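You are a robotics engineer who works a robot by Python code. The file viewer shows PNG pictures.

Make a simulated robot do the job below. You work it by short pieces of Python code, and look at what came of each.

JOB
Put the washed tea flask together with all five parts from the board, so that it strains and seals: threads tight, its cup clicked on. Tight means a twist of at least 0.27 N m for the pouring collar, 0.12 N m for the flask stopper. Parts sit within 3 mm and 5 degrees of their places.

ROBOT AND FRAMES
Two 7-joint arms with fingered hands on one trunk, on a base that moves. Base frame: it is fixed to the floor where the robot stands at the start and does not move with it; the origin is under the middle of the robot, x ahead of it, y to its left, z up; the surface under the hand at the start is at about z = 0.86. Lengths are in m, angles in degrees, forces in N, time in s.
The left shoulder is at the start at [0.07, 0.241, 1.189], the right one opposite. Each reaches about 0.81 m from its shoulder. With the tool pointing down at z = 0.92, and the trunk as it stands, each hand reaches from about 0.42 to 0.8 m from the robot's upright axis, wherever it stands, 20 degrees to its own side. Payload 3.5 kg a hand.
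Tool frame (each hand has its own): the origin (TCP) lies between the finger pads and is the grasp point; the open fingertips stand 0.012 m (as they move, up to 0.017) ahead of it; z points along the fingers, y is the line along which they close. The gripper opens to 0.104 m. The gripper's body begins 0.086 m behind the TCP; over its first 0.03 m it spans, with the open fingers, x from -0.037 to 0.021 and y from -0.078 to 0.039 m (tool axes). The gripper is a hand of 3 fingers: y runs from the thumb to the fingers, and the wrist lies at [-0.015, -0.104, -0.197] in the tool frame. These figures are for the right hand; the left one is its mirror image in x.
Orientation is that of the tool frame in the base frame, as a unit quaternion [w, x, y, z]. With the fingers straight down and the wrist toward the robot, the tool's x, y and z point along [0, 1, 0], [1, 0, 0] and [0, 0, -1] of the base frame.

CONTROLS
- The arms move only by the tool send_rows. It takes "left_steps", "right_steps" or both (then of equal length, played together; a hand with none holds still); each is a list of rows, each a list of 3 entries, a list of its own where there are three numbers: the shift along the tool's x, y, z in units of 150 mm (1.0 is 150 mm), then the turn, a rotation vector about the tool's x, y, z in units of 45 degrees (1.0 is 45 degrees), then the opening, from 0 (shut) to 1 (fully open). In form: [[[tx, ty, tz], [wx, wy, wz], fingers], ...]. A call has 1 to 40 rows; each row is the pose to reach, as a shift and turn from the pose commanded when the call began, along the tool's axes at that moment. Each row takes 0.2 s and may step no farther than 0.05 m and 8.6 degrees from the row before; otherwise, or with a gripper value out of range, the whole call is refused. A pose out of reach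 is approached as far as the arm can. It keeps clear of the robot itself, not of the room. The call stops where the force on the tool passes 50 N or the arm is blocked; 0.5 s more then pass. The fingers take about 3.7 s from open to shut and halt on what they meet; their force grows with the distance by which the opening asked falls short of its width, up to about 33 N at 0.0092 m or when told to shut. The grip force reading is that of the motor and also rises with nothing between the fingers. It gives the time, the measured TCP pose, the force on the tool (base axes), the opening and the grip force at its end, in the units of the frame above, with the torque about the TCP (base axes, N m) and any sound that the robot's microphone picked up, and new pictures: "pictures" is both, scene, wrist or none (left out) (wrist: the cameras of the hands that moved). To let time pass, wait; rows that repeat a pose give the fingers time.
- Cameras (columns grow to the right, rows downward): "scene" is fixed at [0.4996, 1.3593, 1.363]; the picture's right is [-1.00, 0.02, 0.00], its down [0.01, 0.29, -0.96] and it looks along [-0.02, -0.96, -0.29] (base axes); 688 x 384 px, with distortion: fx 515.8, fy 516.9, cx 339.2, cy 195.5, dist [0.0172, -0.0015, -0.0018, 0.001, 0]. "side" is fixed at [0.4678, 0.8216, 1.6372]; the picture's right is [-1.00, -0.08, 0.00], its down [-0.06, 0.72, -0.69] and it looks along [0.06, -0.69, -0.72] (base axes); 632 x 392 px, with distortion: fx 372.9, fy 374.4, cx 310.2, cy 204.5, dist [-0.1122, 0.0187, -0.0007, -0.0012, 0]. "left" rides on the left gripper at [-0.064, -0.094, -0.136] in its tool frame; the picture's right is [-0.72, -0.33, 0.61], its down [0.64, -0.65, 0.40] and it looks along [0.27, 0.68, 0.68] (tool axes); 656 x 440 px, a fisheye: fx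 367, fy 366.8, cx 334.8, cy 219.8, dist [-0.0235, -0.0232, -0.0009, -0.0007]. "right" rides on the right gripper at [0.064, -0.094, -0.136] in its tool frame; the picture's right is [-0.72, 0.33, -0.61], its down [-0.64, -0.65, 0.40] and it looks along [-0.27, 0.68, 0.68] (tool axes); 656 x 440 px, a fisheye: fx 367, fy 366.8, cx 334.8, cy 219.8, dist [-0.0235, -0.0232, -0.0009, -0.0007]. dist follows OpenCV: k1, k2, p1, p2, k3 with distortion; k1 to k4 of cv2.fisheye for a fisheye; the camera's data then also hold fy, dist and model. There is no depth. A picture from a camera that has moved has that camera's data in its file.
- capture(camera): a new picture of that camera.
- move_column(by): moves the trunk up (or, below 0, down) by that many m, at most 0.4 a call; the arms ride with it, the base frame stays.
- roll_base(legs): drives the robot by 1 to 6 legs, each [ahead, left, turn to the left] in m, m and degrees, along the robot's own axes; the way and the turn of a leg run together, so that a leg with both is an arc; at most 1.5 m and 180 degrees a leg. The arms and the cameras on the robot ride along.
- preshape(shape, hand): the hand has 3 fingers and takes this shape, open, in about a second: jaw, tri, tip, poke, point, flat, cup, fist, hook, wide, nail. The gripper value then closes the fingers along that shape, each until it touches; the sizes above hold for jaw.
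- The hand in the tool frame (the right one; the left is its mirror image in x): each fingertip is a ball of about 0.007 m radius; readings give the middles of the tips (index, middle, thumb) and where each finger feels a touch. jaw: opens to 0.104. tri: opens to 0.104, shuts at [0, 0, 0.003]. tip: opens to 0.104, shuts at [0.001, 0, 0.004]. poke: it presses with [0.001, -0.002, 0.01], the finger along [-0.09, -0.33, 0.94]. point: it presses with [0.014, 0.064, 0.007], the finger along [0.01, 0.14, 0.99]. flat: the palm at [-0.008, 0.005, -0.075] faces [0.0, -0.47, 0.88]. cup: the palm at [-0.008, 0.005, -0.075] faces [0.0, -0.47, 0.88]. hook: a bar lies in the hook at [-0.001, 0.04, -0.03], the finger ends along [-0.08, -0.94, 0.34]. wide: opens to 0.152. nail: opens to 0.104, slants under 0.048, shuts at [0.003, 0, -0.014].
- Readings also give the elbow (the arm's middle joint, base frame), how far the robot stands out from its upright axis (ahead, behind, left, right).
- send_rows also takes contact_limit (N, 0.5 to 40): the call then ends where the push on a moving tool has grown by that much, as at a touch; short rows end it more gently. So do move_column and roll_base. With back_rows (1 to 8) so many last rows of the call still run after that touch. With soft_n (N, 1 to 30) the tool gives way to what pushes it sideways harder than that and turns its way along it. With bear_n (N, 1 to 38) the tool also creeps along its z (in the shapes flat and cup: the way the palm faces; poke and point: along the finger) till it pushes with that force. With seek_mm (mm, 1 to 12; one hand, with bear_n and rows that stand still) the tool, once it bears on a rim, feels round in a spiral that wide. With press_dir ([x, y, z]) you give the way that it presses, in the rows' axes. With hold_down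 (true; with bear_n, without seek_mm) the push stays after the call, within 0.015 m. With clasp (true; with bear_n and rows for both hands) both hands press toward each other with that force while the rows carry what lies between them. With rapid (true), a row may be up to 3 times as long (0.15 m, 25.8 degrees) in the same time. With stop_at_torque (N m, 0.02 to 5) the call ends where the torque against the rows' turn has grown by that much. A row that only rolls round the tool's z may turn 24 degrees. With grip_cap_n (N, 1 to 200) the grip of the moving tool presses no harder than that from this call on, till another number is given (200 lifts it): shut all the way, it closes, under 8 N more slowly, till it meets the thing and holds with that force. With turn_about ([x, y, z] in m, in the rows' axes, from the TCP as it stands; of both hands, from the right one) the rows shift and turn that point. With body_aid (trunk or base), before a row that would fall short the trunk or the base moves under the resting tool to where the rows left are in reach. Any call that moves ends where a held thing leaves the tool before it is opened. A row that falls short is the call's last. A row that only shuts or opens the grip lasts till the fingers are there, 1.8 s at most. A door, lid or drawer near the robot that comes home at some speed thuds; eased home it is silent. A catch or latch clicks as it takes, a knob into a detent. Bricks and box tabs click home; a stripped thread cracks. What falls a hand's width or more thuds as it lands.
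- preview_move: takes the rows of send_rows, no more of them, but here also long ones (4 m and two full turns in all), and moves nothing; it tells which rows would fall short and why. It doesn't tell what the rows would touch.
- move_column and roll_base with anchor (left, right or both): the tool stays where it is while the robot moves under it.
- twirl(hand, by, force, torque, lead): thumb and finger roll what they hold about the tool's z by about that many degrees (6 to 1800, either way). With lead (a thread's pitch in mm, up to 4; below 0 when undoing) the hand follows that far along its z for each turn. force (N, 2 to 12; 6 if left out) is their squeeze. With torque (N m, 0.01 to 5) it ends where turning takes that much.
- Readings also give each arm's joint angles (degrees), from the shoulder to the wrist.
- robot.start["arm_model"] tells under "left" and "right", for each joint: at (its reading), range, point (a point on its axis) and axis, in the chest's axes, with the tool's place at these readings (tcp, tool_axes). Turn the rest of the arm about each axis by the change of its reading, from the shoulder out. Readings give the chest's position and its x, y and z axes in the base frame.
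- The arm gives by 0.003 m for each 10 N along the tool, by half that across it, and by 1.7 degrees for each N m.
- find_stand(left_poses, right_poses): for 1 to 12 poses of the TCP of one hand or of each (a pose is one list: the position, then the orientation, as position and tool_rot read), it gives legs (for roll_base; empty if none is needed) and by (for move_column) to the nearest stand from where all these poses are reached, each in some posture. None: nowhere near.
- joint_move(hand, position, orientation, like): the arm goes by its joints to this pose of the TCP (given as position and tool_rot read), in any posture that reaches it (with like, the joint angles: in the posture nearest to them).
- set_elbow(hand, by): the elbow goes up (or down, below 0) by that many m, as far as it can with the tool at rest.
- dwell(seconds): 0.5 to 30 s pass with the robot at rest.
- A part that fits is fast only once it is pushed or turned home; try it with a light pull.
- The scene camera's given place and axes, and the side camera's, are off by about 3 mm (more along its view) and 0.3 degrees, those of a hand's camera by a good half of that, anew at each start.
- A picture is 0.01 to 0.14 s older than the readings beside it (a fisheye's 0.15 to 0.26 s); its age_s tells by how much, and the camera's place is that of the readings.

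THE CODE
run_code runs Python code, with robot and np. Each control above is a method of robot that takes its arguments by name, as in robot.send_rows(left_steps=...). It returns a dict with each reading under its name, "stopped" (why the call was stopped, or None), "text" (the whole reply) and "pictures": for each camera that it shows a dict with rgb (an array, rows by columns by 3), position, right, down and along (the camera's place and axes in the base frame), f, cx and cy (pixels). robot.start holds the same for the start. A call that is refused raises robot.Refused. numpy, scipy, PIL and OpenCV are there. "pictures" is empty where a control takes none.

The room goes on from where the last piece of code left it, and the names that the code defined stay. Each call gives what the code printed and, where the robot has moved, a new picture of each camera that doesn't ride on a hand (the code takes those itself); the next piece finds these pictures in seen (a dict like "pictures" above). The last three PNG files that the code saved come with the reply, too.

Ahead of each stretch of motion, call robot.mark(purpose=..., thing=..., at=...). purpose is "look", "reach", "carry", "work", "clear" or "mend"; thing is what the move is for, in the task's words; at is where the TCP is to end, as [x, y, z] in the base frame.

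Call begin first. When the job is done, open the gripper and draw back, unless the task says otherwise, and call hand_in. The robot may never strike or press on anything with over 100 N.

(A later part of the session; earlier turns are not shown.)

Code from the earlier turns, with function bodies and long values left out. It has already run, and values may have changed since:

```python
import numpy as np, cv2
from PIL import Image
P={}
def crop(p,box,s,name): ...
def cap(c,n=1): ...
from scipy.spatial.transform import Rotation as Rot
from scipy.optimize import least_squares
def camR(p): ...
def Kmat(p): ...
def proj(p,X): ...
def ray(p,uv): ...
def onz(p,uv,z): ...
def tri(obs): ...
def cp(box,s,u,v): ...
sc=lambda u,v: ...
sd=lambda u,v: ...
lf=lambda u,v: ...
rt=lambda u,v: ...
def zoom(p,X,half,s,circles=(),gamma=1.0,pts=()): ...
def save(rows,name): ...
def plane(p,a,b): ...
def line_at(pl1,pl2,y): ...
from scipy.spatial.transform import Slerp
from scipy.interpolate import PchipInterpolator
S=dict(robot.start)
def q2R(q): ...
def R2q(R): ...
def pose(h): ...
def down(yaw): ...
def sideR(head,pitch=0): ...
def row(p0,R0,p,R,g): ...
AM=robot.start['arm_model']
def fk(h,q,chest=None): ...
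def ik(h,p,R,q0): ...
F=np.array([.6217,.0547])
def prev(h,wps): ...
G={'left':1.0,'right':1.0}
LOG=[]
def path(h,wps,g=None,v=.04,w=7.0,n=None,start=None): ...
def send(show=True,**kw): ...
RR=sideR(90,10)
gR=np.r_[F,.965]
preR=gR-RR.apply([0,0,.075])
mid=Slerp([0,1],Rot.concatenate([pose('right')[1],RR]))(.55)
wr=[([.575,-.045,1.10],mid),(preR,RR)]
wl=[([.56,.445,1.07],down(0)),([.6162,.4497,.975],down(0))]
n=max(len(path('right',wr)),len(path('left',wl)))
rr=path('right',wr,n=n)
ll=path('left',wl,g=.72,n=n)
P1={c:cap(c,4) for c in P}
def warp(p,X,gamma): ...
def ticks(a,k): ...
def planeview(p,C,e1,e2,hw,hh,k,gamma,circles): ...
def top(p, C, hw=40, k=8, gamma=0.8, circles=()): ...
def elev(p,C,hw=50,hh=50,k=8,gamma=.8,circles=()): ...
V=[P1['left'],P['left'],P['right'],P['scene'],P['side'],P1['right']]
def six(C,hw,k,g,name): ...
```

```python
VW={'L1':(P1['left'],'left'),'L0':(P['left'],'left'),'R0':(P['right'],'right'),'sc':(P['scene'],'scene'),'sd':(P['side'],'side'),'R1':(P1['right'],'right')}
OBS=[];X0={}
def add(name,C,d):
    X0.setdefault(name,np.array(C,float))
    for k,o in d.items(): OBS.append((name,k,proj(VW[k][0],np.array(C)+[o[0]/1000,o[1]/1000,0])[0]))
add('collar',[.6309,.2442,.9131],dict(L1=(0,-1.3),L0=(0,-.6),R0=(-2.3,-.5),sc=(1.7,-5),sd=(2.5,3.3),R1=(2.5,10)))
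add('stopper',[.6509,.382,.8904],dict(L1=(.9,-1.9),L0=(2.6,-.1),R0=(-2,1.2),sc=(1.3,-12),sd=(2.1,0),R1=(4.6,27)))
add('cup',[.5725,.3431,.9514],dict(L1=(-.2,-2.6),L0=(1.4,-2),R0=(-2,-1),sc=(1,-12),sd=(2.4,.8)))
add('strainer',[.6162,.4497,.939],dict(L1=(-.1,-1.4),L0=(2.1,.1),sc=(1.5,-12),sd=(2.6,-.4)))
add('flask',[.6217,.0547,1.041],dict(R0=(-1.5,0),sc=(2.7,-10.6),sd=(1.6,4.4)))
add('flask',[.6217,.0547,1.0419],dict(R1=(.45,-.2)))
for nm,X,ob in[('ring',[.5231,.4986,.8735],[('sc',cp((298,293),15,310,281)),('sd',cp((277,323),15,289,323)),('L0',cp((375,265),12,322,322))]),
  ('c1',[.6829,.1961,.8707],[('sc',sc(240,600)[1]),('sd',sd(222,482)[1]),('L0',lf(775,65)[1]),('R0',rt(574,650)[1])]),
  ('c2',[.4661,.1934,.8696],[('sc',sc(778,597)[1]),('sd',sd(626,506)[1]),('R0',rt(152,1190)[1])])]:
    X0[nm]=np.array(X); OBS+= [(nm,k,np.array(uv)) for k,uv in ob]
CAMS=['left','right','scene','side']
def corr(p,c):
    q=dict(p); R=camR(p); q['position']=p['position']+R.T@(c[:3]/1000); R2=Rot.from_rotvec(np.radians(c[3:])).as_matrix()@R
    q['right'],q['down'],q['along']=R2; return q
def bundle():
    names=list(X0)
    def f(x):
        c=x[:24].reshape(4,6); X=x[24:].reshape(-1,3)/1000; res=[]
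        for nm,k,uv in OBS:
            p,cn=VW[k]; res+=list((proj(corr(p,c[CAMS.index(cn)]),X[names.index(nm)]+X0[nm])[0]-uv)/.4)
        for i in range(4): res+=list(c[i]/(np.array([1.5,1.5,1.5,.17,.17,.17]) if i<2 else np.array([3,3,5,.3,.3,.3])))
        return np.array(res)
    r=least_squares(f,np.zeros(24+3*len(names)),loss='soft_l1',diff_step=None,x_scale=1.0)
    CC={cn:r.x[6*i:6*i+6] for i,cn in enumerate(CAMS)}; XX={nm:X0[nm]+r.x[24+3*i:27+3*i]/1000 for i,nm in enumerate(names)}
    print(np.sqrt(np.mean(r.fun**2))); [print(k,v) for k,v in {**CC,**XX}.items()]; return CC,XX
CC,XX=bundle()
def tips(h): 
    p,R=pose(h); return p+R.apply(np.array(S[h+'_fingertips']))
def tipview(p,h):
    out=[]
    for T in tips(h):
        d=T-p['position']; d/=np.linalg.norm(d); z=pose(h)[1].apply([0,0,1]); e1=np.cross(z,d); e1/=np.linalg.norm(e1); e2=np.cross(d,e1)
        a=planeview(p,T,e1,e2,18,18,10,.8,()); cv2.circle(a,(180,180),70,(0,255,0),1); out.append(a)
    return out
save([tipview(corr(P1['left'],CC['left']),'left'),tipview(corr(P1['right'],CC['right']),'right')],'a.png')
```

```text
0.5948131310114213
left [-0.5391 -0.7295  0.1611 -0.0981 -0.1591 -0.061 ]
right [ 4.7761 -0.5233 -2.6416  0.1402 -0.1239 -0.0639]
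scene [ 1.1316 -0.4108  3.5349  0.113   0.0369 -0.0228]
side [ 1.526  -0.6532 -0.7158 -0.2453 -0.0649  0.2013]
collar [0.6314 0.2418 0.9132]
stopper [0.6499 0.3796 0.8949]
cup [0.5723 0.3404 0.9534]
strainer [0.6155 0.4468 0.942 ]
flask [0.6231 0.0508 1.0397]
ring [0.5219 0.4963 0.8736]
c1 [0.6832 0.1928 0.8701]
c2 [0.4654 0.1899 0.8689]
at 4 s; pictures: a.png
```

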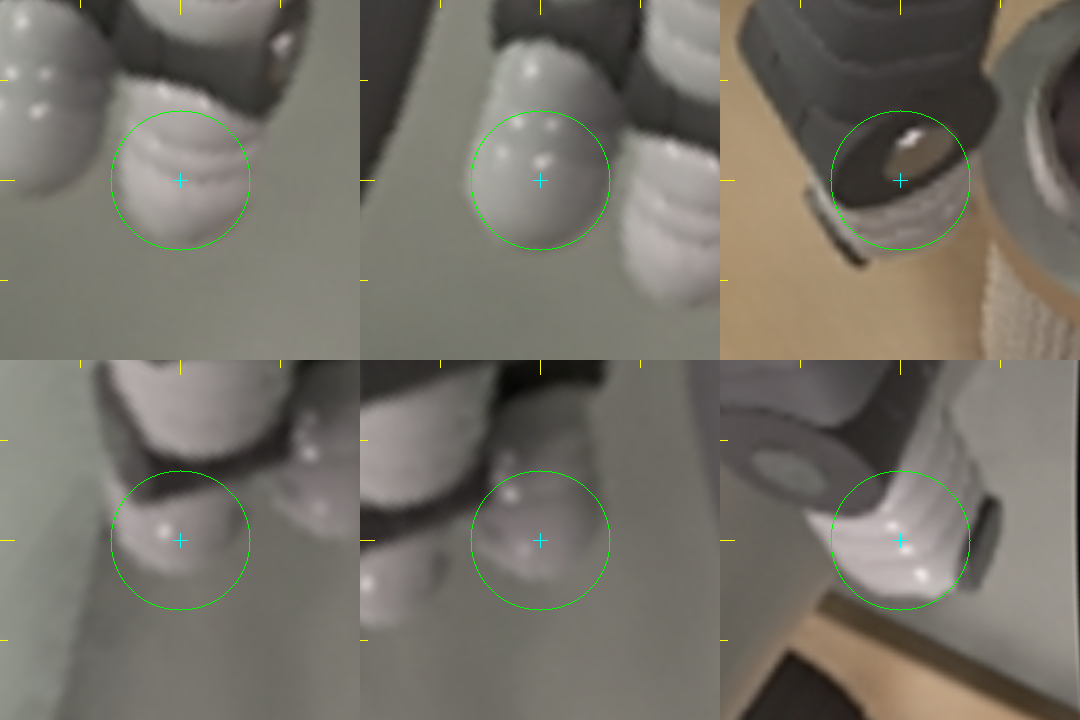

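```python
TIPOBS=[]
def addtip(view,h,offs):
    p=corr(VW[view][0],CC[h])
    for T,o in zip(tips(h),offs):
        if o is None: continue
        d=T-p['position']; d/=np.linalg.norm(d); z=pose(h)[1].apply([0,0,1]); e1=np.cross(z,d); e1/=np.linalg.norm(e1); e2=np.cross(d,e1)
        TIPOBS.append((view,T,proj(p,T+e1*o[0]/1000+e2*o[1]/1000)[0]))
addtip('L1','left',[(.3,-.3),(-.3,-.2),None]); addtip('R1','right',[(-.5,-3.2),(-.4,-2.8),None])
def bundle():
    names=list(X0); hv=[k for k in VW if VW[k][1] in('left','right')]; n0=24+6*len(hv)
    def f(x):
        c=x[:24].reshape(4,6); e=x[24:n0].reshape(-1,6); X=x[n0:].reshape(-1,3)/1000; res=[]
        cams={k:corr(p,c[CAMS.index(cn)]+(e[hv.index(k)] if k in hv else 0)) for k,(p,cn) in VW.items()}
        for nm,k,uv in OBS: res+=list((proj(cams[k],X[names.index(nm)]+X0[nm])[0]-uv)/.4)
        for k,T,uv in TIPOBS: res+=list((proj(corr(VW[k][0],c[CAMS.index(VW[k][1])]),T)[0]-uv)/1.0)
        for i in range(4): res+=list(c[i]/(np.array([1.5,1.5,1.5,.17,.17,.17]) if i<2 else np.array([3,3,5,.3,.3,.3])))
        res+=list((e/np.array([.7,.7,.7,.12,.12,.12])).ravel())
        return np.array(res)
    r=least_squares(f,np.zeros(n0+3*len(names)))
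    CC={cn:r.x[6*i:6*i+6] for i,cn in enumerate(CAMS)}; XX={nm:X0[nm]+r.x[n0+3*i:n0+3+3*i]/1000 for i,nm in enumerate(names)}
    print(np.sqrt(np.mean(r.fun**2))); [print(k,v) for k,v in {**CC,**XX}.items()]; print(hv,r.x[24:n0].reshape(-1,6)); return CC,XX
CC,XX=bundle()
L1=corr(P1['left'],CC['left']); sx,sy,sz=XX['strainer']
circ=[(sx,sy,sz,.017),(sx,sy,sz-.004,.0258),(sx,sy,sz-.010,.0258),(sx,sy,.872,.022)]
save([[top(L1,[sx-.01,sy-.01,.938],50,7,.8,circ),elev(corr(P['scene'],CC['scene']),[sx,sy,.91],50,50,7,.8,circ)]],'a.png')
```

```text
0.4511084514291926
left [ 0.0535 -0.7161  0.4088 -0.0227 -0.0566 -0.1222]
right [ 2.3894  1.253  -0.8828  0.1244 -0.1586 -0.0993]
scene [ 0.9285 -0.3474  3.4814  0.1644  0.0022 -0.0947]
side [ 1.6431 -0.6461  0.0507 -0.1677 -0.0828  0.1321]
collar [0.6309 0.2425 0.9124]
stopper [0.6498 0.3802 0.8939]
cup [0.5721 0.3407 0.9526]
strainer [0.6153 0.4474 0.9414]
flask [0.622  0.0519 1.0388]
ring [0.5217 0.4968 0.8727]
c1 [0.6826 0.1936 0.8693]
c2 [0.4653 0.1911 0.8681]
['L1', 'L0', 'R0', 'R1'] [[-0.1706  0.1435 -0.2936  0.0468  0.0146 -0.0671]
 [ 0.2358  0.1183  0.3392 -0.0121 -0.0478  0.0098]
 [ 0.0647 -0.3589 -0.2242 -0.038   0.0519 -0.1137]
 [ 0.3739 -0.0806  0.0331  0.0209 -0.1212  0.0652]]
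elev right axis [-0.9919 -0.1274] cam [0.4986 1.3559 1.3623]
at 4 s; pictures: a.png
```

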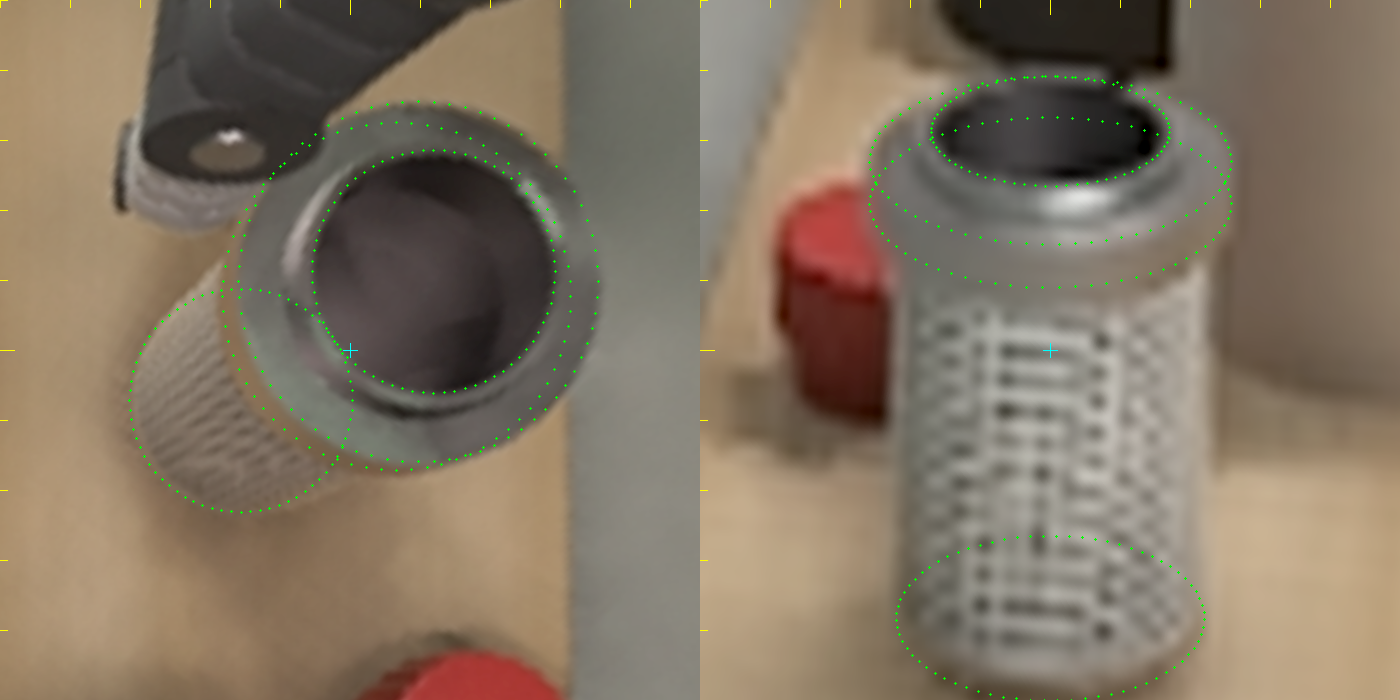

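```python
def brief(r=None,hs=('left','right')):
    r=r or S
    print('t',r['time'],'stopped',r['stopped'])
    for h in hs: print(' ',h,r[h+'_position'],r[h+'_tool_rot'],'F',r[h+'_force'],'T',r[h+'_ft_torque'],'gap',r[h+'_finger_gap'],'grip',r[h+'_finger_force'])
    known=('time','left_','right_','trunk','robot x','stands','chest')
    for l in r['text'].split('\n'):
        if not l.startswith(known) or 'touch' in l: print('   >',l)
robot.mark(purpose='reach',thing='strainer (left hand) and flask body (right hand)',at=[.6153,.446,.9377])
r=send(False,left_steps=path('left',[([.6153,.446,.9377],down(0))],g=.64,n=6),right_steps=path('right',[([.622,.050,.965],RR)],g=.9,n=6)); brief()
robot.mark(purpose='reach',thing='flask body',at=[.622,.050,.965])
Z3=[0,0,0]
r=send(right_steps=[[Z3,Z3,0.0]],grip_cap_n=28)
def look(c,n=4): return corr(cap(c,n),CC[c])
L=look('left');R_=look('right')
Image.fromarray(np.vstack([L['rgb'],R_['rgb']])).save('a.png')
save([[elev(R_,[.622,.052,1.0],60,70,6)]],'b.png')
```

```text
t 5.1 stopped None
  left [0.6129, 0.4476, 0.9378] [0.0, 0.707, 0.707, 0.001] F [-0.5, 0.3, 0.6] T [0.02, -0.03, -0.02] gap 0.0667 grip 0.1
  right [0.6211, 0.0498, 0.9639] [-0.451, 0.542, 0.541, 0.459] F [-0.8, -0.6, 0.0] T [0.02, 0.01, 0.0] gap 0.0943 grip 0.1
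   > left joints allow a turn about the tool's z of: [0.0, 0.0]
   > right joints allow a turn about the tool's z of: [0.0, 0.0]
time: 7.4
left_position: [0.6129, 0.4476, 0.9381]
left_tool_rot: [0.0, 0.707, 0.707, 0.001]
left_force: [-0.1, 0.0, 0.3]
left_mean force: [0.03, -0.19, 0.02]
left_ft_torque: [-0.01, -0.03, 0.0]
left_finger_gap: 0.0667
left_finger_force: 0.1
left_shape: jaw
left_fingertips: [[-0.0065, 0.0398, 0.0037], [0.0111, 0.0402, 0.0048], [0.0004, -0.0405, 0.0029]]
left_joint angles: [-54.8, 128.2, 31.2, 75.3, 108.0, -24.6, 15.5]
left_elbow: [0.2575, 0.4697, 1.2574]
right_position: [0.6207, 0.05, 0.9639]
right_tool_rot: [-0.452, 0.542, 0.542, 0.457]
right_force: [-0.3, 0.7, 1.2]
right_mean force: [-0.03, 0.15, 0.06]
right_ft_torque: [0.0, -0.05, 0.05]
right_finger_gap: 0.0615
right_finger_force: 27.8
right_shape: jaw
right_fingertips: [[0.0062, 0.0405, 0.0036], [-0.0112, 0.0403, 0.004], [-0.0002, -0.0393, 0.003]]
right_touch: [[0.0059, 0.0373, 0.005], [-0.0106, 0.0358, 0.004], [-0.0001, -0.0337, 0.0017]]
right_joint angles: [44.4, 9.2, -34.4, 73.2, 79.5, -28.5, 31.1]
right_elbow: [0.2676, -0.2738, 0.9607]
right joints allow a turn about the tool's z of: [0.0, 0.0]
trunk travel left (down, up): [-0.285, 0.469]
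robot x, y, heading: [0.0008, 0.0022, 0.1]
stands out: [0.692, 0.24, 0.541, 0.345]
chest position: [0.0501, 0.0, 1.1922]
chest axes: [[0.9903, 0.0, -0.139], [0.0, 1.0, -0.0001], [0.139, 0.0001, 0.9903]]
elev right axis [ 0.7908 -0.6121] cam [ 0.5244 -0.0741  1.0488]
at 7 s; pictures: scene, side, a.png, b.png
```

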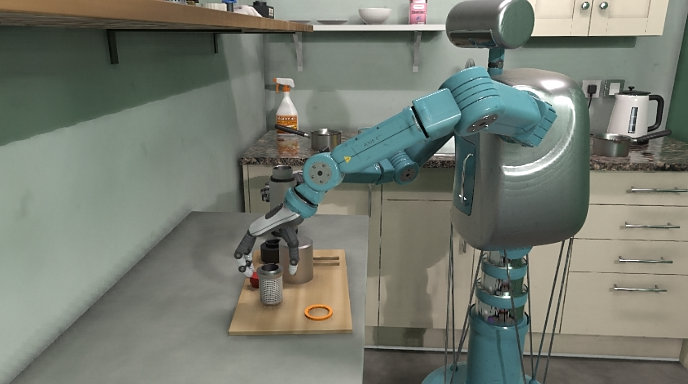

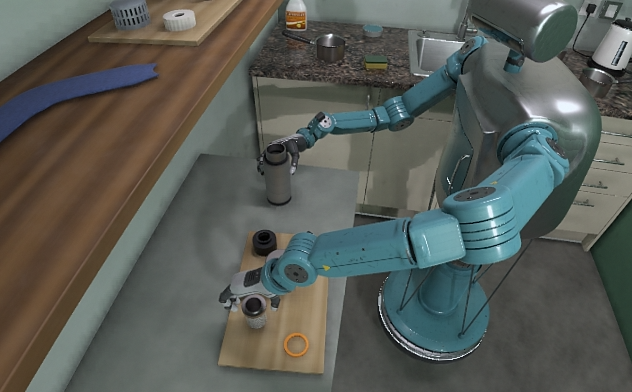

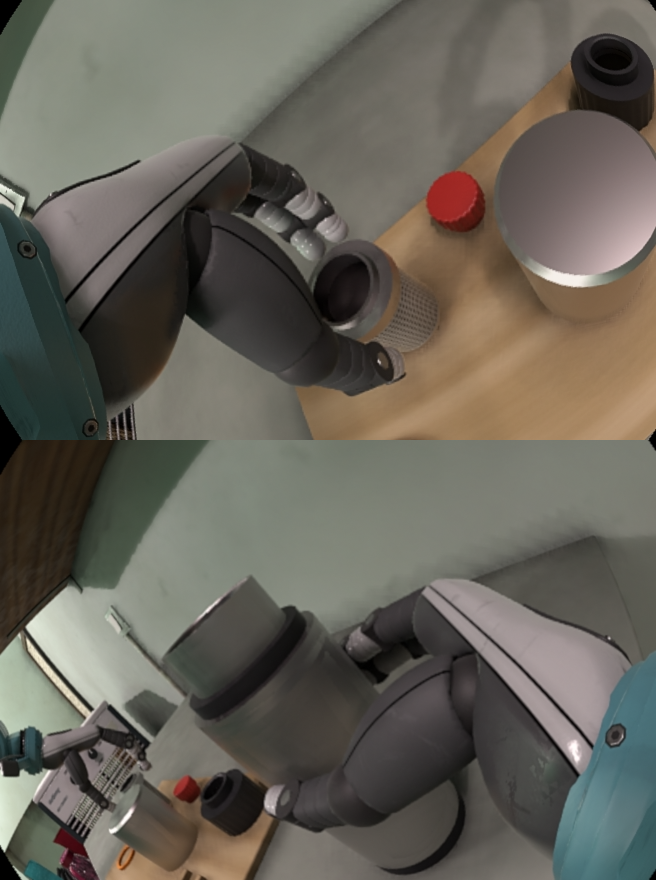

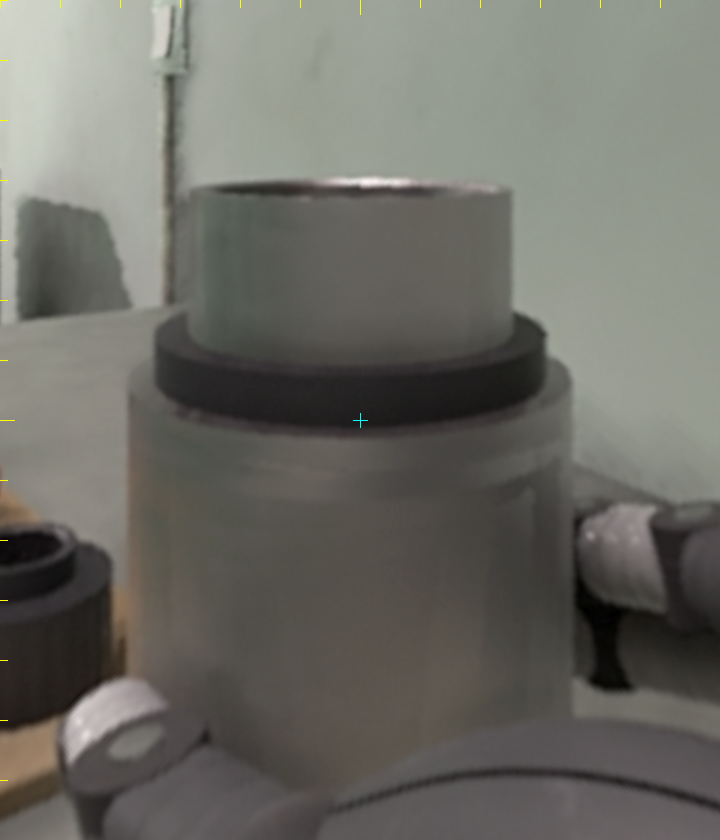

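```python
save([[top(L,[sx,sy,.9374],50,7,.8,circ),top(L,XX['stopper'],25,14,.8,[(*XX['stopper'],.0172)])]],'a.png')
print(tips('left'))
```

```text
[[0.6527 0.4411 0.9344]
 [0.6531 0.4587 0.9334]
 [0.5724 0.448  0.9351]]
at 7 s; pictures: a.png
```

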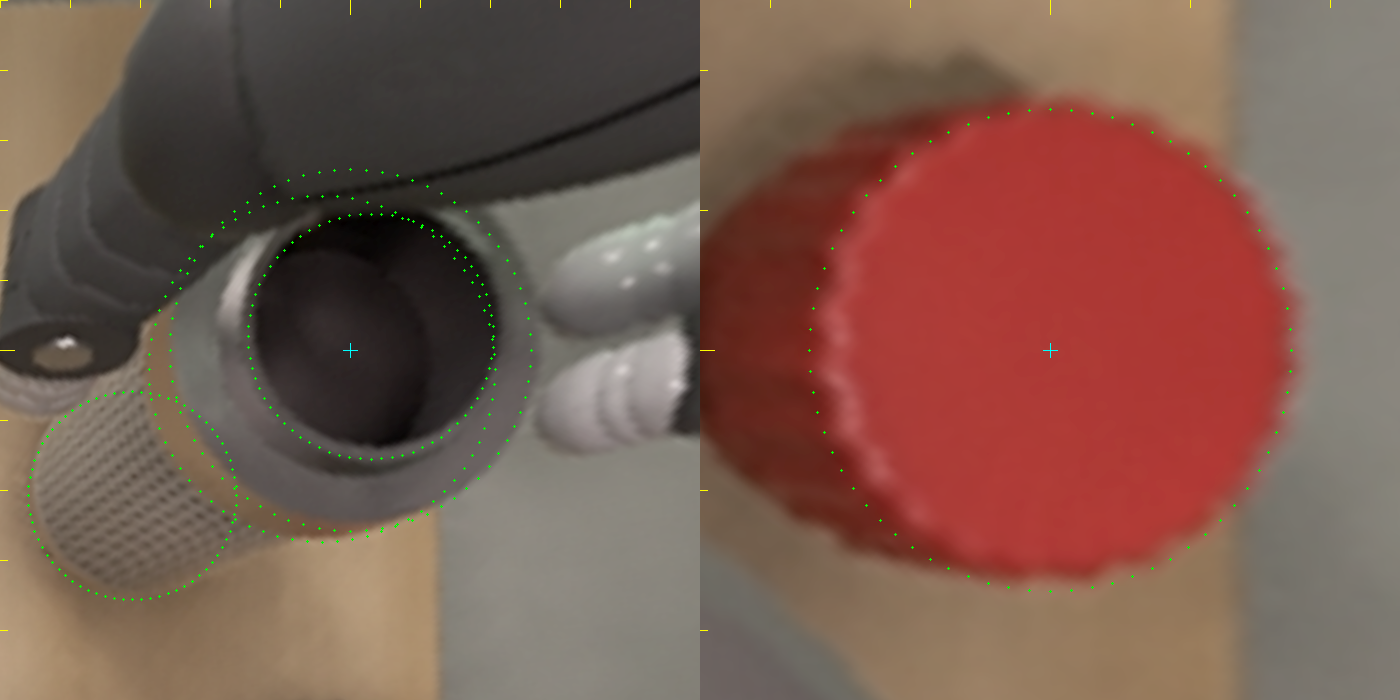

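```python
def rel(h,d,g=None,rot=Z3):
    p0,R0=pose(h); return [[float(v) for v in R0.inv().apply(d)/.15],[float(v) for v in R0.inv().apply(rot)/45],float(G[h] if g is None else g)]
robot.mark(purpose='reach',thing='strainer',at=[.6158,.4468,.938])
d=[.0028,-.0007,0]
r=send(False,left_steps=[rel('left',d,.6),rel('left',d,0)],grip_cap_n=10); brief(hs=['left']); print(S['left_fingertips'])
L=look('left')
save([[top(L,[sx,sy,.9374],50,7,.8,circ),elev(look('scene'),[sx,sy,.91],50,50,7,.8,circ)]],'a.png')
wl=[([.616,.44,1.04],down(0)),([.615,.33,1.115],down(-10)),([.621,.052,1.122],down(-30))]
print(robot.preview_move(left_steps=path('left',wl))['text'])
q=np.array(S['left_joint angles'])
for p_,R_ in wl+[([.621,.052,1.046],down(-30))]:
    q,e=ik('left',np.array(p_),R_,q); print(q.round(0),round(e,2),fk('left',q)[2][[3,5]].round(3).tolist())
```

```text
t 9.3 stopped None
  left [0.6164, 0.4458, 0.9385] [0.0, 0.707, 0.707, 0.001] F [-0.9, -0.6, -0.8] T [-0.03, 0.03, -0.04] gap 0.0453 grip 10.4
   > left_touch: [[-0.0042, 0.0237, 0.0043], [0.0102, 0.024, 0.0035], [0.0007, -0.0265, 0.0032]]
   > right_touch: [[0.0067, 0.0372, 0.0041], [-0.0112, 0.0372, 0.0038], [0.0, -0.0339, 0.0022]]
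   > left joints allow a turn about the tool's z of: [0.0, 0.0]
[[-0.0059, 0.0273, 0.0037], [0.0107, 0.0298, 0.0043], [0.0, -0.032, 0.0031]]
elev right axis [-0.9919 -0.1274] cam [0.4986 1.3559 1.3623]
left hand would fall short: row 14, 15, 16, 17 (row 14: joint 1, 2 at its end (1 is at the shoulder); short by 0.018 m and 1.0 degrees; another posture of the arm reaches the last pose; with body_aid the robot looks for a place from which the rows are in reach)
left fingertips at the last pose, as now bent (base frame): [[0.644, 0.034, 1.119], [0.653, 0.048, 1.119], [0.595, 0.069, 1.12]]
[-43. 128.  34.  76. 111. -38.  13.] 0.0 [[0.238, 0.469, 1.296], [0.512, 0.455, 1.237]]
[-36. 136.  39.  81. 115. -45.  14.] 0.0 [[0.246, 0.437, 1.338], [0.515, 0.363, 1.312]]
[-65. 146.  85.  91.  84. -51.  34.] 43.34 [[0.325, 0.385, 1.265], [0.5, 0.169, 1.294]]
[-65. 146.  73.  94.  79. -40.  40.] 43.71 [[0.326, 0.386, 1.259], [0.5, 0.17, 1.226]]
at 9 s; pictures: scene, side, a.png
```

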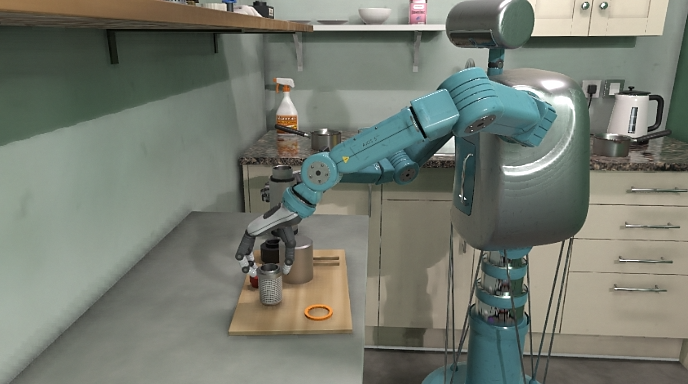

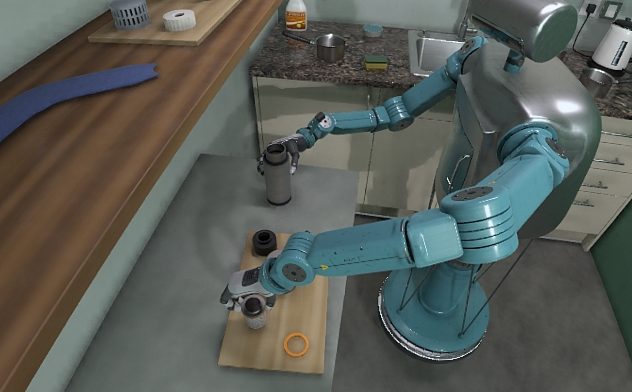

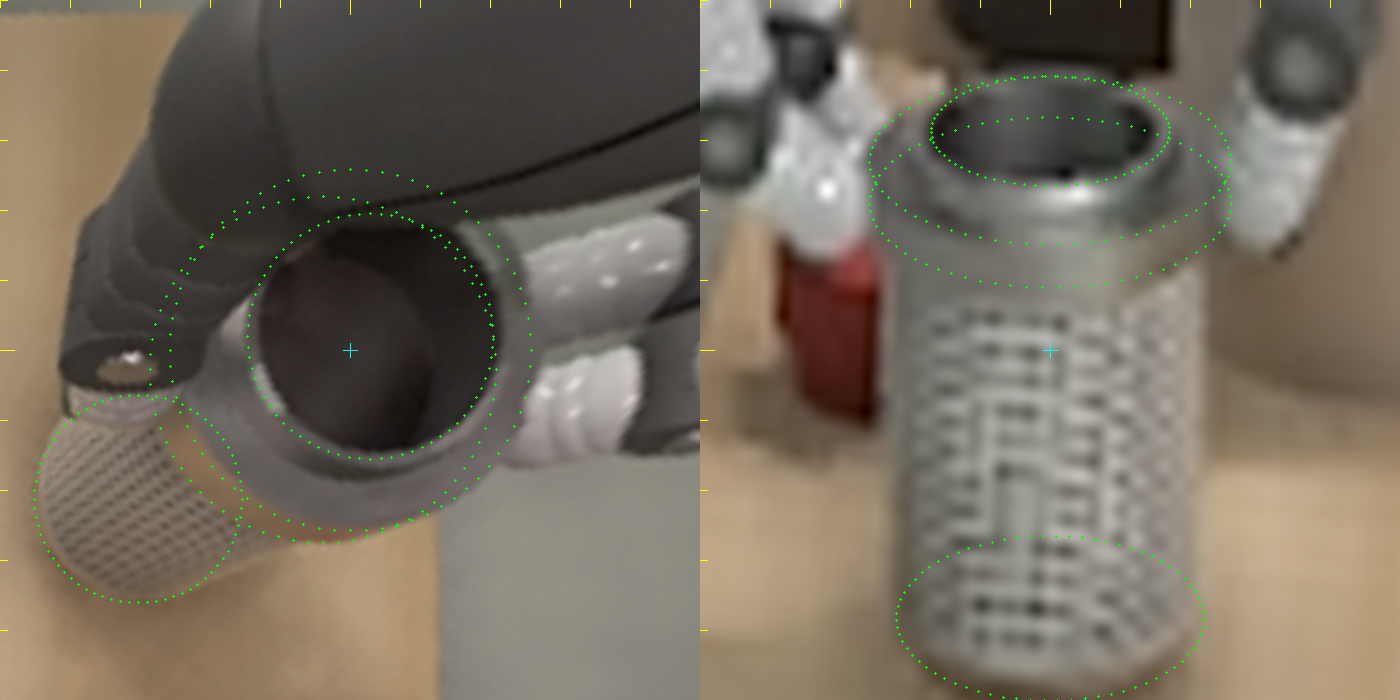

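```python
def ikj(h,p,R,q0,j,val):
    rg=np.array(AM[h]['range']); q0=np.clip(q0,rg[:,0]+1.1,rg[:,1]-1.1)
    def f(q):
        a,b,_=fk(h,q); return np.r_[(a-p)*1000,np.degrees((R.inv()*b).as_rotvec())*3,(q[j]-val)*.3]
    r=least_squares(f,q0,bounds=(rg[:,0]+1,rg[:,1]-1)); return r.x,np.linalg.norm(r.fun[:6])
def jpath(qa,qb,verbose=False):
    T=[fk('left',qa+(qb-qa)*u) for u in np.linspace(0,1,21)]
    ps=np.array([t[0] for t in T]); a,b=ps[0],ps[-1]
    u=np.clip((ps-a)@(b-a)/max((b-a)@(b-a),1e-9),0,1); dev=np.linalg.norm(ps-a-u[:,None]*(b-a),axis=1)
    tilt=[np.degrees(np.arccos(-t[1].apply([0,0,1])[2].clip(-1,1))) for t in T]
    if verbose:
        for t,ti in list(zip(T,tilt))[::2]: print(t[0].round(3),'wrist',t[2][5].round(3),'elbow',t[2][3].round(3),round(ti))
    return dict(dev=dev.max().round(3),zmin=ps[:,2].min().round(3),zmax=ps[:,2].max().round(3),xmax=ps[:,0].max().round(3),tilt=round(max(tilt)))
qn=np.array(S['left_joint angles'])
for A in([.616,.446,1.06],[.52,.45,1.08],[.45,.45,1.09]):
  qa,e=ik('left',np.array(A),down(0),qn); print('from',A,qa.round(0))
  for B,yaw in(([.6,.15,1.12],-20),([.48,.3,1.12],-10)):
    for j3 in(-90,-60,-30,0):
        qb,e=ikj('left',np.array(B),down(yaw),np.array([70,10,j3,70,40,-70,20.]),2,j3)
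        print('  ',B,qb.round(0),round(e,1),fk('left',qb)[2][3].round(2),jpath(qa,qb))
```

```text
from [0.616, 0.446, 1.06] [-41. 128.  35.  74. 113. -42.  10.]
   [0.6, 0.15, 1.12] [114.  37. -90.  88.  83. -69.  34.] 0.0 [0.32 0.4  1.26] {'dev': np.float64(0.216), 'zmin': np.float64(0.962), 'zmax': np.float64(1.12), 'xmax': np.float64(0.616), 'tilt': 32}
   [0.6, 0.15, 1.12] [ 95.  33. -60.  88.  66. -86.  29.] 0.0 [0.34 0.38 1.19] {'dev': np.float64(0.223), 'zmin': np.float64(0.953), 'zmax': np.float64(1.12), 'xmax': np.float64(0.616), 'tilt': 26}
   [0.6, 0.15, 1.12] [  79.   18.  -30.   88.   43. -104.   17.] 0.0 [0.35 0.32 1.12] {'dev': np.float64(0.245), 'zmin': np.float64(0.925), 'zmax': np.float64(1.12), 'xmax': np.float64(0.616), 'tilt': 22}
   [0.6, 0.15, 1.12] [  73.    1.   -9.   88.   19. -114.   -0.] 0.7 [0.35 0.24 1.09] {'dev': np.float64(0.274), 'zmin': np.float64(0.898), 'zmax': np.float64(1.12), 'xmax': np.float64(0.616), 'tilt': 16}
   [0.48, 0.3, 1.12] [120.  71. -90. 118.  84. -76.  39.] 0.0 [0.18 0.52 1.24] {'dev': np.float64(0.194), 'zmin': np.float64(1.049), 'zmax': np.float64(1.12), 'xmax': np.float64(0.616), 'tilt': 18}
   [0.48, 0.3, 1.12] [ 95.  69. -60. 118.  79. -85.  38.] 0.0 [0.2  0.51 1.2 ] {'dev': np.float64(0.179), 'zmin': np.float64(1.054), 'zmax': np.float64(1.12), 'xmax': np.float64(0.616), 'tilt': 15}
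   [0.48, 0.3, 1.12] [  72.   59.  -30.  118.   71. -100.   34.] 0.0 [0.23 0.49 1.14] {'dev': np.float64(0.172), 'zmin': np.float64(1.045), 'zmax': np.float64(1.12), 'xmax': np.float64(0.616), 'tilt': 14}
   [0.48, 0.3, 1.12] [  63.   45.  -13.  118.   61. -114.   27.] 0.8 [0.26 0.45 1.09] {'dev': np.float64(0.184), 'zmin': np.float64(1.028), 'zmax': np.float64(1.12), 'xmax': np.float64(0.616), 'tilt': 15}
from [0.52, 0.45, 1.08] [-19. 108.  30.  99.  93. -54.  22.]
   [0.6, 0.15, 1.12] [114.  37. -90.  88.  83. -69.  34.] 0.0 [0.32 0.4  1.26] {'dev': np.float64(0.09), 'zmin': np.float64(0.998), 'zmax': np.float64(1.12), 'xmax': np.float64(0.6), 'tilt': 29}
   [0.6, 0.15, 1.12] [ 95.  33. -60.  88.  66. -86.  29.] 0.0 [0.34 0.38 1.19] {'dev': np.float64(0.094), 'zmin': np.float64(0.992), 'zmax': np.float64(1.12), 'xmax': np.float64(0.6), 'tilt': 23}
   [0.6, 0.15, 1.12] [  79.   18.  -30.   88.   43. -104.   17.] 0.0 [0.35 0.32 1.12] {'dev': np.float64(0.112), 'zmin': np.float64(0.972), 'zmax': np.float64(1.12), 'xmax': np.float64(0.602), 'tilt': 17}
   [0.6, 0.15, 1.12] [  73.    1.   -9.   88.   19. -114.   -0.] 0.7 [0.35 0.24 1.09] {'dev': np.float64(0.136), 'zmin': np.float64(0.955), 'zmax': np.float64(1.12), 'xmax': np.float64(0.606), 'tilt': 11}
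   [0.48, 0.3, 1.12] [120.  71. -90. 118.  84. -76.  39.] 0.0 [0.18 0.52 1.24] {'dev': np.float64(0.057), 'zmin': np.float64(1.063), 'zmax': np.float64(1.12), 'xmax': np.float64(0.52), 'tilt': 14}
   [0.48, 0.3, 1.12] [ 95.  69. -60. 118.  79. -85.  38.] 0.0 [0.2  0.51 1.2 ] {'dev': np.float64(0.058), 'zmin': np.float64(1.065), 'zmax': np.float64(1.12), 'xmax': np.float64(0.52), 'tilt': 11}
   [0.48, 0.3, 1.12] [  72.   59.  -30.  118.   71. -100.   34.] 0.0 [0.23 0.49 1.14] {'dev': np.float64(0.065), 'zmin': np.float64(1.059), 'zmax': np.float64(1.12), 'xmax': np.float64(0.52), 'tilt': 10}
   [0.48, 0.3, 1.12] [  63.   45.  -13.  118.   61. -114.   27.] 0.8 [0.26 0.45 1.09] {'dev': np.float64(0.076), 'zmin': np.float64(1.048), 'zmax': np.float64(1.12), 'xmax': np.float64(0.52), 'tilt': 9}
from [0.45, 0.45, 1.09] [-31.  89.  59. 113.  83. -74.  23.]
   [0.6, 0.15, 1.12] [114.  37. -90.  88.  83. -69.  34.] 0.0 [0.32 0.4  1.26] {'dev': np.float64(0.085), 'zmin': np.float64(1.016), 'zmax': np.float64(1.12), 'xmax': np.float64(0.6), 'tilt': 30}
   [0.6, 0.15, 1.12] [ 95.  33. -60.  88.  66. -86.  29.] 0.0 [0.34 0.38 1.19] {'dev': np.float64(0.098), 'zmin': np.float64(1.004), 'zmax': np.float64(1.12), 'xmax': np.float64(0.6), 'tilt': 25}
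   [0.6, 0.15, 1.12] [  79.   18.  -30.   88.   43. -104.   17.] 0.0 [0.35 0.32 1.12] {'dev': np.float64(0.125), 'zmin': np.float64(0.975), 'zmax': np.float64(1.12), 'xmax': np.float64(0.6), 'tilt': 20}
   [0.6, 0.15, 1.12] [  73.    1.   -9.   88.   19. -114.   -0.] 0.7 [0.35 0.24 1.09] {'dev': np.float64(0.153), 'zmin': np.float64(0.946), 'zmax': np.float64(1.12), 'xmax': np.float64(0.601), 'tilt': 17}
   [0.48, 0.3, 1.12] [120.  71. -90. 118.  84. -76.  39.] 0.0 [0.18 0.52 1.24] {'dev': np.float64(0.028), 'zmin': np.float64(1.075), 'zmax': np.float64(1.12), 'xmax': np.float64(0.48), 'tilt': 11}
   [0.48, 0.3, 1.12] [ 95.  69. -60. 118.  79. -85.  38.] 0.0 [0.2  0.51 1.2 ] {'dev': np.float64(0.025), 'zmin': np.float64(1.075), 'zmax': np.float64(1.12), 'xmax': np.float64(0.48), 'tilt': 10}
   [0.48, 0.3, 1.12] [  72.   59.  -30.  118.   71. -100.   34.] 0.0 [0.23 0.49 1.14] {'dev': np.float64(0.032), 'zmin': np.float64(1.066), 'zmax': np.float64(1.12), 'xmax': np.float64(0.48), 'tilt': 9}
   [0.48, 0.3, 1.12] [  63.   45.  -13.  118.   61. -114.   27.] 0.8 [0.26 0.45 1.09] {'dev': np.float64(0.046), 'zmin': np.float64(1.052), 'zmax': np.float64(1.12), 'xmax': np.float64(0.48), 'tilt': 9}
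at 9 s; pictures: none, as the robot has not moved
```

```python
A=np.array([.54,.446,1.11]); B=np.array([.55,.21,1.125])
qa,e=ik('left',A,down(0),qn); qb,e=ikj('left',B,down(-20),np.array([70,10,-50,70,40,-70,20.]),2,-50); print(qa,qb,jpath(qa,qb))
robot.mark(purpose='carry',thing='strainer',at=[.621,.052,1.12])
r=send(False,left_steps=path('left',[([.613,.446,.99],down(0)),(A,down(0))])); brief(hs=['left'])
jp=jpath(np.array(S['left_joint angles']),qb); print(jp)
if jp['zmin']>1.045 and r['stopped'] is None:
    r=robot.joint_move(hand='left',position=B.tolist(),orientation=R2q(down(-20)),like=qb.tolist()); S.update(r); print(r['text'])
    print(robot.preview_move(left_steps=path('left',[([.621,.052,1.12],down(-30)),([.621,.052,1.045],down(-30))]))['text'])
```

```text
[-18.7716 116.6692  27.4692  92.4898 102.6544 -51.5635  18.2843] [ 88.102   43.9962 -50.     102.0934  69.0773 -92.0638  28.8136] {'dev': np.float64(0.106), 'zmin': np.float64(1.03), 'zmax': np.float64(1.125), 'xmax': np.float64(0.55), 'tilt': 18}
t 11.2 stopped None
  left [0.5413, 0.4469, 1.1096] [0.001, 0.707, 0.707, -0.005] F [-0.6, 0.0, -0.4] T [0.0, -0.02, -0.01] gap 0.0452 grip 9.4
   > left_touch: [[-0.0039, 0.0243, 0.0046], [0.0098, 0.0218, 0.0039], [-0.0008, -0.0268, 0.0034]]
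   > right_touch: [[0.0065, 0.0371, 0.004], [-0.0108, 0.0357, 0.0032], [0.0001, -0.0337, 0.0025]]
   > left joints allow a turn about the tool's z of: [80.0, -120.0]
{'dev': np.float64(0.107), 'zmin': np.float64(1.028), 'zmax': np.float64(1.125), 'xmax': np.float64(0.55), 'tilt': 18}
at 11 s; pictures: scene, side
```

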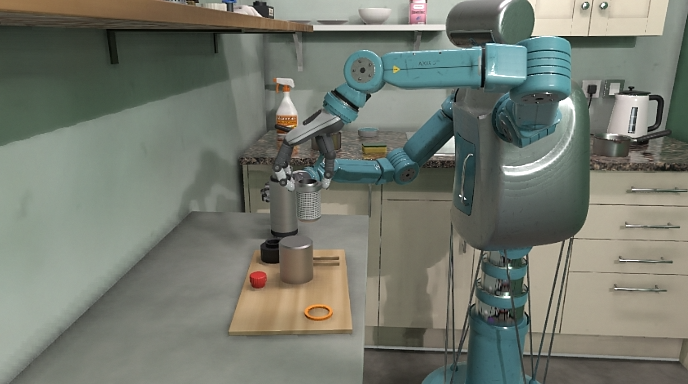

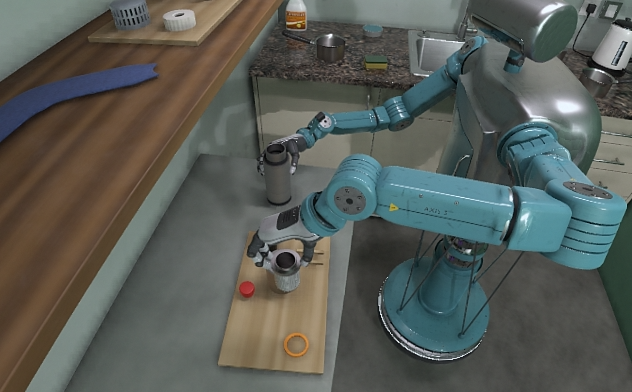

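```python
qn=np.array(S['left_joint angles'])
for B in([.5,.25,1.13],[.48,.3,1.13],[.52,.3,1.13],[.5,.33,1.14],[.47,.25,1.13],[.55,.3,1.14]):
    for j3 in(-90,-70,-50):
        qb,e=ikj('left',np.array(B),down(-15),np.array([80,40,j3,100,70,-80,30.]),2,j3)
        print(B,qb.round(0),round(e,1),fk('left',qb)[2][3].round(2),{k:float(v) for k,v in jpath(qn,qb).items()})
qb,e=ikj('left',np.array([.5,.3,1.13]),down(-15),np.array([80,40,-55,100,70,-80,30.]),2,-55); print(qb,jpath(qn,qb,True))
```

```text
[0.5, 0.25, 1.13] [120.  62. -90. 114.  85. -75.  40.] 0.0 [0.22 0.49 1.25] {'dev': 0.091, 'zmin': 1.06, 'zmax': 1.13, 'xmax': 0.541, 'tilt': 21.0}
[0.5, 0.25, 1.13] [104.  61. -70. 114.  80. -83.  38.] 0.0 [0.24 0.49 1.22] {'dev': 0.091, 'zmin': 1.061, 'zmax': 1.13, 'xmax': 0.541, 'tilt': 18.0}
[0.5, 0.25, 1.13] [ 89.  56. -50. 114.  74. -93.  36.] 0.0 [0.26 0.48 1.18] {'dev': 0.094, 'zmin': 1.057, 'zmax': 1.13, 'xmax': 0.541, 'tilt': 16.0}
[0.48, 0.3, 1.13] [122.  71. -90. 116.  88. -75.  32.] 0.0 [0.18 0.52 1.24] {'dev': 0.096, 'zmin': 1.075, 'zmax': 1.13, 'xmax': 0.541, 'tilt': 16.0}
[0.48, 0.3, 1.13] [105.  70. -70. 116.  85. -81.  32.] 0.0 [0.19 0.52 1.21] {'dev': 0.093, 'zmin': 1.078, 'zmax': 1.13, 'xmax': 0.541, 'tilt': 14.0}
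[0.48, 0.3, 1.13] [ 89.  67. -50. 116.  81. -88.  31.] 0.0 [0.21 0.51 1.18] {'dev': 0.091, 'zmin': 1.078, 'zmax': 1.13, 'xmax': 0.541, 'tilt': 12.0}
[0.52, 0.3, 1.13] [119.  66. -90. 107.  87. -73.  28.] 0.0 [0.21 0.5  1.24] {'dev': 0.101, 'zmin': 1.062, 'zmax': 1.13, 'xmax': 0.541, 'tilt': 18.0}
[0.52, 0.3, 1.13] [103.  64. -70. 107.  82. -80.  28.] 0.0 [0.22 0.5  1.21] {'dev': 0.099, 'zmin': 1.065, 'zmax': 1.13, 'xmax': 0.541, 'tilt': 15.0}
[0.52, 0.3, 1.13] [ 88.  60. -50. 107.  77. -89.  26.] 0.0 [0.24 0.49 1.18] {'dev': 0.098, 'zmin': 1.064, 'zmax': 1.13, 'xmax': 0.541, 'tilt': 13.0}
[0.5, 0.33, 1.14] [122.  71. -90. 108.  90. -75.  24.] 0.0 [0.18 0.52 1.24] {'dev': 0.103, 'zmin': 1.077, 'zmax': 1.14, 'xmax': 0.541, 'tilt': 16.0}
[0.5, 0.33, 1.14] [105.  70. -70. 108.  86. -81.  24.] 0.0 [0.2  0.51 1.22] {'dev': 0.1, 'zmin': 1.082, 'zmax': 1.14, 'xmax': 0.541, 'tilt': 13.0}
[0.5, 0.33, 1.14] [ 90.  67. -50. 108.  82. -88.  23.] 0.0 [0.21 0.51 1.19] {'dev': 0.096, 'zmin': 1.083, 'zmax': 1.14, 'xmax': 0.541, 'tilt': 12.0}
[0.47, 0.25, 1.13] [122.  66. -90. 121.  86. -76.  43.] 0.0 [0.21 0.5  1.25] {'dev': 0.088, 'zmin': 1.07, 'zmax': 1.13, 'xmax': 0.541, 'tilt': 20.0}
[0.47, 0.25, 1.13] [106.  64. -70. 121.  82. -84.  42.] 0.0 [0.22 0.5  1.22] {'dev': 0.088, 'zmin': 1.07, 'zmax': 1.13, 'xmax': 0.541, 'tilt': 17.0}
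[0.47, 0.25, 1.13] [ 89.  60. -50. 121.  77. -93.  40.] 0.0 [0.24 0.49 1.18] {'dev': 0.091, 'zmin': 1.067, 'zmax': 1.13, 'xmax': 0.541, 'tilt': 15.0}
[0.55, 0.3, 1.14] [119.  61. -90.  98.  88. -73.  25.] 0.0 [0.23 0.49 1.25] {'dev': 0.107, 'zmin': 1.054, 'zmax': 1.14, 'xmax': 0.55, 'tilt': 20.0}
[0.55, 0.3, 1.14] [104.  59. -70.  98.  82. -81.  24.] 0.0 [0.24 0.49 1.22] {'dev': 0.106, 'zmin': 1.058, 'zmax': 1.14, 'xmax': 0.55, 'tilt': 17.0}
[0.55, 0.3, 1.14] [ 90.  55. -50.  98.  74. -90.  22.] 0.0 [0.26 0.47 1.18] {'dev': 0.107, 'zmin': 1.058, 'zmax': 1.14, 'xmax': 0.55, 'tilt': 15.0}
[0.541 0.447 1.109] wrist [0.437 0.464 1.307] elbow [0.16  0.504 1.309] 0
[0.513 0.482 1.113] wrist [0.408 0.493 1.31 ] elbow [0.129 0.517 1.297] 2
[0.489 0.501 1.108] wrist [0.384 0.514 1.305] elbow [0.106 0.528 1.277] 4
[0.472 0.505 1.097] wrist [0.369 0.525 1.294] elbow [0.092 0.536 1.252] 7
[0.464 0.495 1.084] wrist [0.363 0.525 1.281] elbow [0.089 0.541 1.226] 9
[0.465 0.474 1.075] wrist [0.365 0.515 1.271] elbow [0.096 0.542 1.201] 12
[0.471 0.444 1.072] wrist [0.374 0.495 1.267] elbow [0.112 0.54  1.181] 13
[0.48  0.408 1.076] wrist [0.386 0.466 1.271] elbow [0.135 0.535 1.168] 13
[0.489 0.37  1.088] wrist [0.397 0.43  1.283] elbow [0.163 0.528 1.165] 10
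[0.496 0.334 1.106] wrist [0.404 0.387 1.303] elbow [0.193 0.517 1.172] 6
[0.5  0.3  1.13] wrist [0.403 0.342 1.327] elbow [0.22  0.504 1.191] 0
[ 92.1257  64.8856 -55.     111.499   79.9547 -86.4138  28.8367] {'dev': np.float64(0.094), 'zmin': np.float64(1.072), 'zmax': np.float64(1.13), 'xmax': np.float64(0.541), 'tilt': 13}
at 11 s; pictures: none, as the robot has not moved
```

```python
r=robot.joint_move(hand='left',position=[.5,.3,1.13],orientation=R2q(down(-15)),like=qb.tolist()); S.update(r); brief(hs=['left']); print(S['left_joint angles'],S['left_elbow'])
t=robot.preview_move(left_steps=path('left',[([.621,.053,1.116],down(-30)),([.621,.053,1.045],down(-30))]))['text']; print(t)
if t.startswith('every') and r['stopped'] is None:
    r=send(False,left_steps=path('left',[([.6,.1,1.122],down(-27)),([.621,.053,1.114],down(-30))])); brief(); print(S['left_joint angles'],S['left_elbow'])
    F=np.array([.621,.053])
    L=look('left');R_=look('right')
    save([[elev(R_,np.r_[F,1.065],50,60,8),elev(L,np.r_[F,1.065],50,60,8)]],'a.png')
    Image.fromarray(np.vstack([L['rgb'],R_['rgb']])).save('b.png')
```

```text
t 14.5 stopped stopped (left hand): the held thing left the tool; the commanded pose is now the measured one
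  left [0.4928, 0.3595, 1.0936] [-0.002, 0.752, 0.659, -0.001] F [-0.2, -0.3, -0.4] T [0.02, 0.05, 0.0] gap 0.0239 grip 0.1
   > right_touch: [[0.0064, 0.037, 0.005], [-0.0113, 0.0368, 0.004], [-0.0007, -0.0338, 0.0024]]
   > heard: thud
   > stopped (left hand): the held thing left the tool; the commanded pose is now the measured one
[74.3, 71.9, -41.4, 112.9, 75.3, -84.4, 27.8] [0.18, 0.5217, 1.1643]
every row is in reach
left fingertips at the last pose, as now bent (base frame): [[0.633, 0.04, 1.042], [0.644, 0.054, 1.042], [0.605, 0.063, 1.043]]
at 15 s; pictures: scene, side
```

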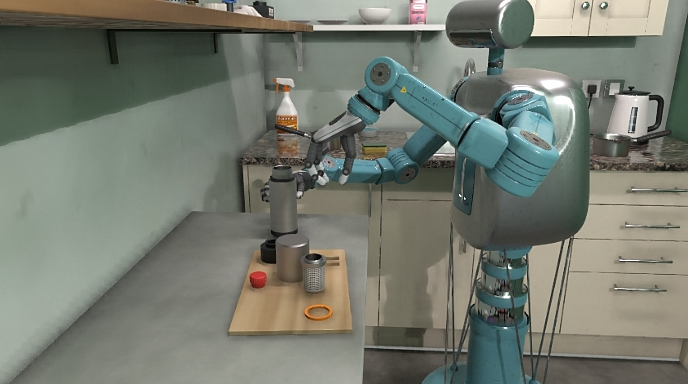

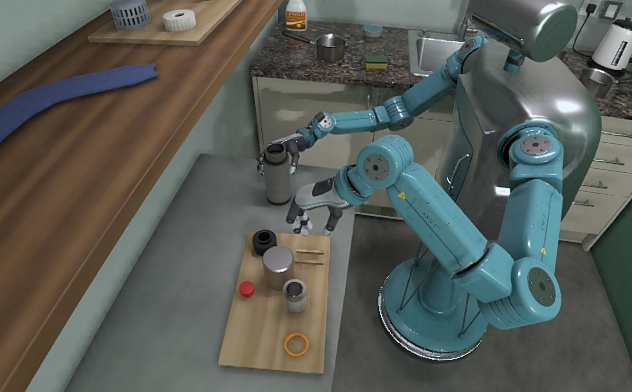

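```python
print(S['text'])
for l in LOG[-2:]: print(l['time'],l['left_fingertips'],l['left_touch'],l['left_finger_force'],l['left_force'])
L=look('left');R_=look('right');SC=look('scene');SD=look('side')
Image.fromarray(L['rgb']).resize((1312,880),Image.BICUBIC).save('a.png')
st=tri([(SC,(313.5,257)),(SD,(294,288.5))]); print(st)
save([[top(p,np.r_[st[0][:2],.9414],40,6) for p in (L,SD,SC)],[top(p,[.578,.335,.9526],48,5) for p in (L,SD,SC)]],'b.png')
```

```text
time: 14.5
left_position: [0.4928, 0.3595, 1.0936]
left_tool_rot: [-0.002, 0.752, 0.659, -0.001]
left_force: [-0.2, -0.3, -0.4]
left_ft_torque: [0.02, 0.05, 0.0]
left_finger_gap: 0.0239
left_finger_force: 0.1
left_shape: jaw
left_fingertips: [[-0.0055, 0.0167, 0.0033], [0.0104, 0.0192, 0.004], [0.0004, -0.0203, 0.0035]]
left_joint angles: [74.3, 71.9, -41.4, 112.9, 75.3, -84.4, 27.8]
left_elbow: [0.18, 0.5217, 1.1643]
right_position: [0.6211, 0.0494, 0.9639]
right_tool_rot: [-0.452, 0.542, 0.541, 0.457]
right_force: [-0.3, 1.4, 1.3]
right_ft_torque: [-0.01, 0.08, -0.01]
right_finger_gap: 0.0604
right_finger_force: 28.1
right_shape: jaw
right_fingertips: [[0.0066, 0.0415, 0.0039], [-0.0112, 0.0403, 0.004], [-0.0002, -0.038, 0.0032]]
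right_touch: [[0.0064, 0.037, 0.005], [-0.0113, 0.0368, 0.004], [-0.0007, -0.0338, 0.0024]]
right_joint angles: [44.5, 9.3, -34.6, 73.0, 79.7, -28.4, 31.2]
right_elbow: [0.2642, -0.2716, 0.9592]
trunk travel left (down, up): [-0.286, 0.469]
robot x, y, heading: [0.0008, 0.0023, 0.1]
stands out: [0.692, 0.24, 0.593, 0.346]
chest position: [0.0505, -0.0002, 1.1936]
chest axes: [[0.9903, 0.0, -0.1387], [0.0, 1.0, 0.0002], [0.1387, -0.0002, 0.9903]]
heard: thud
stopped (left hand): the held thing left the tool; the commanded pose is now the measured one
9.3 [[-0.0059, 0.0273, 0.0037], [0.0107, 0.0298, 0.0043], [0.0, -0.032, 0.0031]] [[-0.0042, 0.0237, 0.0043], [0.0102, 0.024, 0.0035], [0.0007, -0.0265, 0.0032]] 10.4 [-0.9, -0.6, -0.8]
11.2 [[-0.0059, 0.0273, 0.0037], [0.0117, 0.0288, 0.0043], [0.0, -0.032, 0.0031]] [[-0.0039, 0.0243, 0.0046], [0.0098, 0.0218, 0.0039], [-0.0008, -0.0268, 0.0034]] 9.4 [-0.6, 0.0, -0.4]
(array([0.5334, 0.403 , 0.9417]), [array([-0.5, -0. ]), array([0.5, 0.1])])
at 15 s; pictures: a.png, b.png
```

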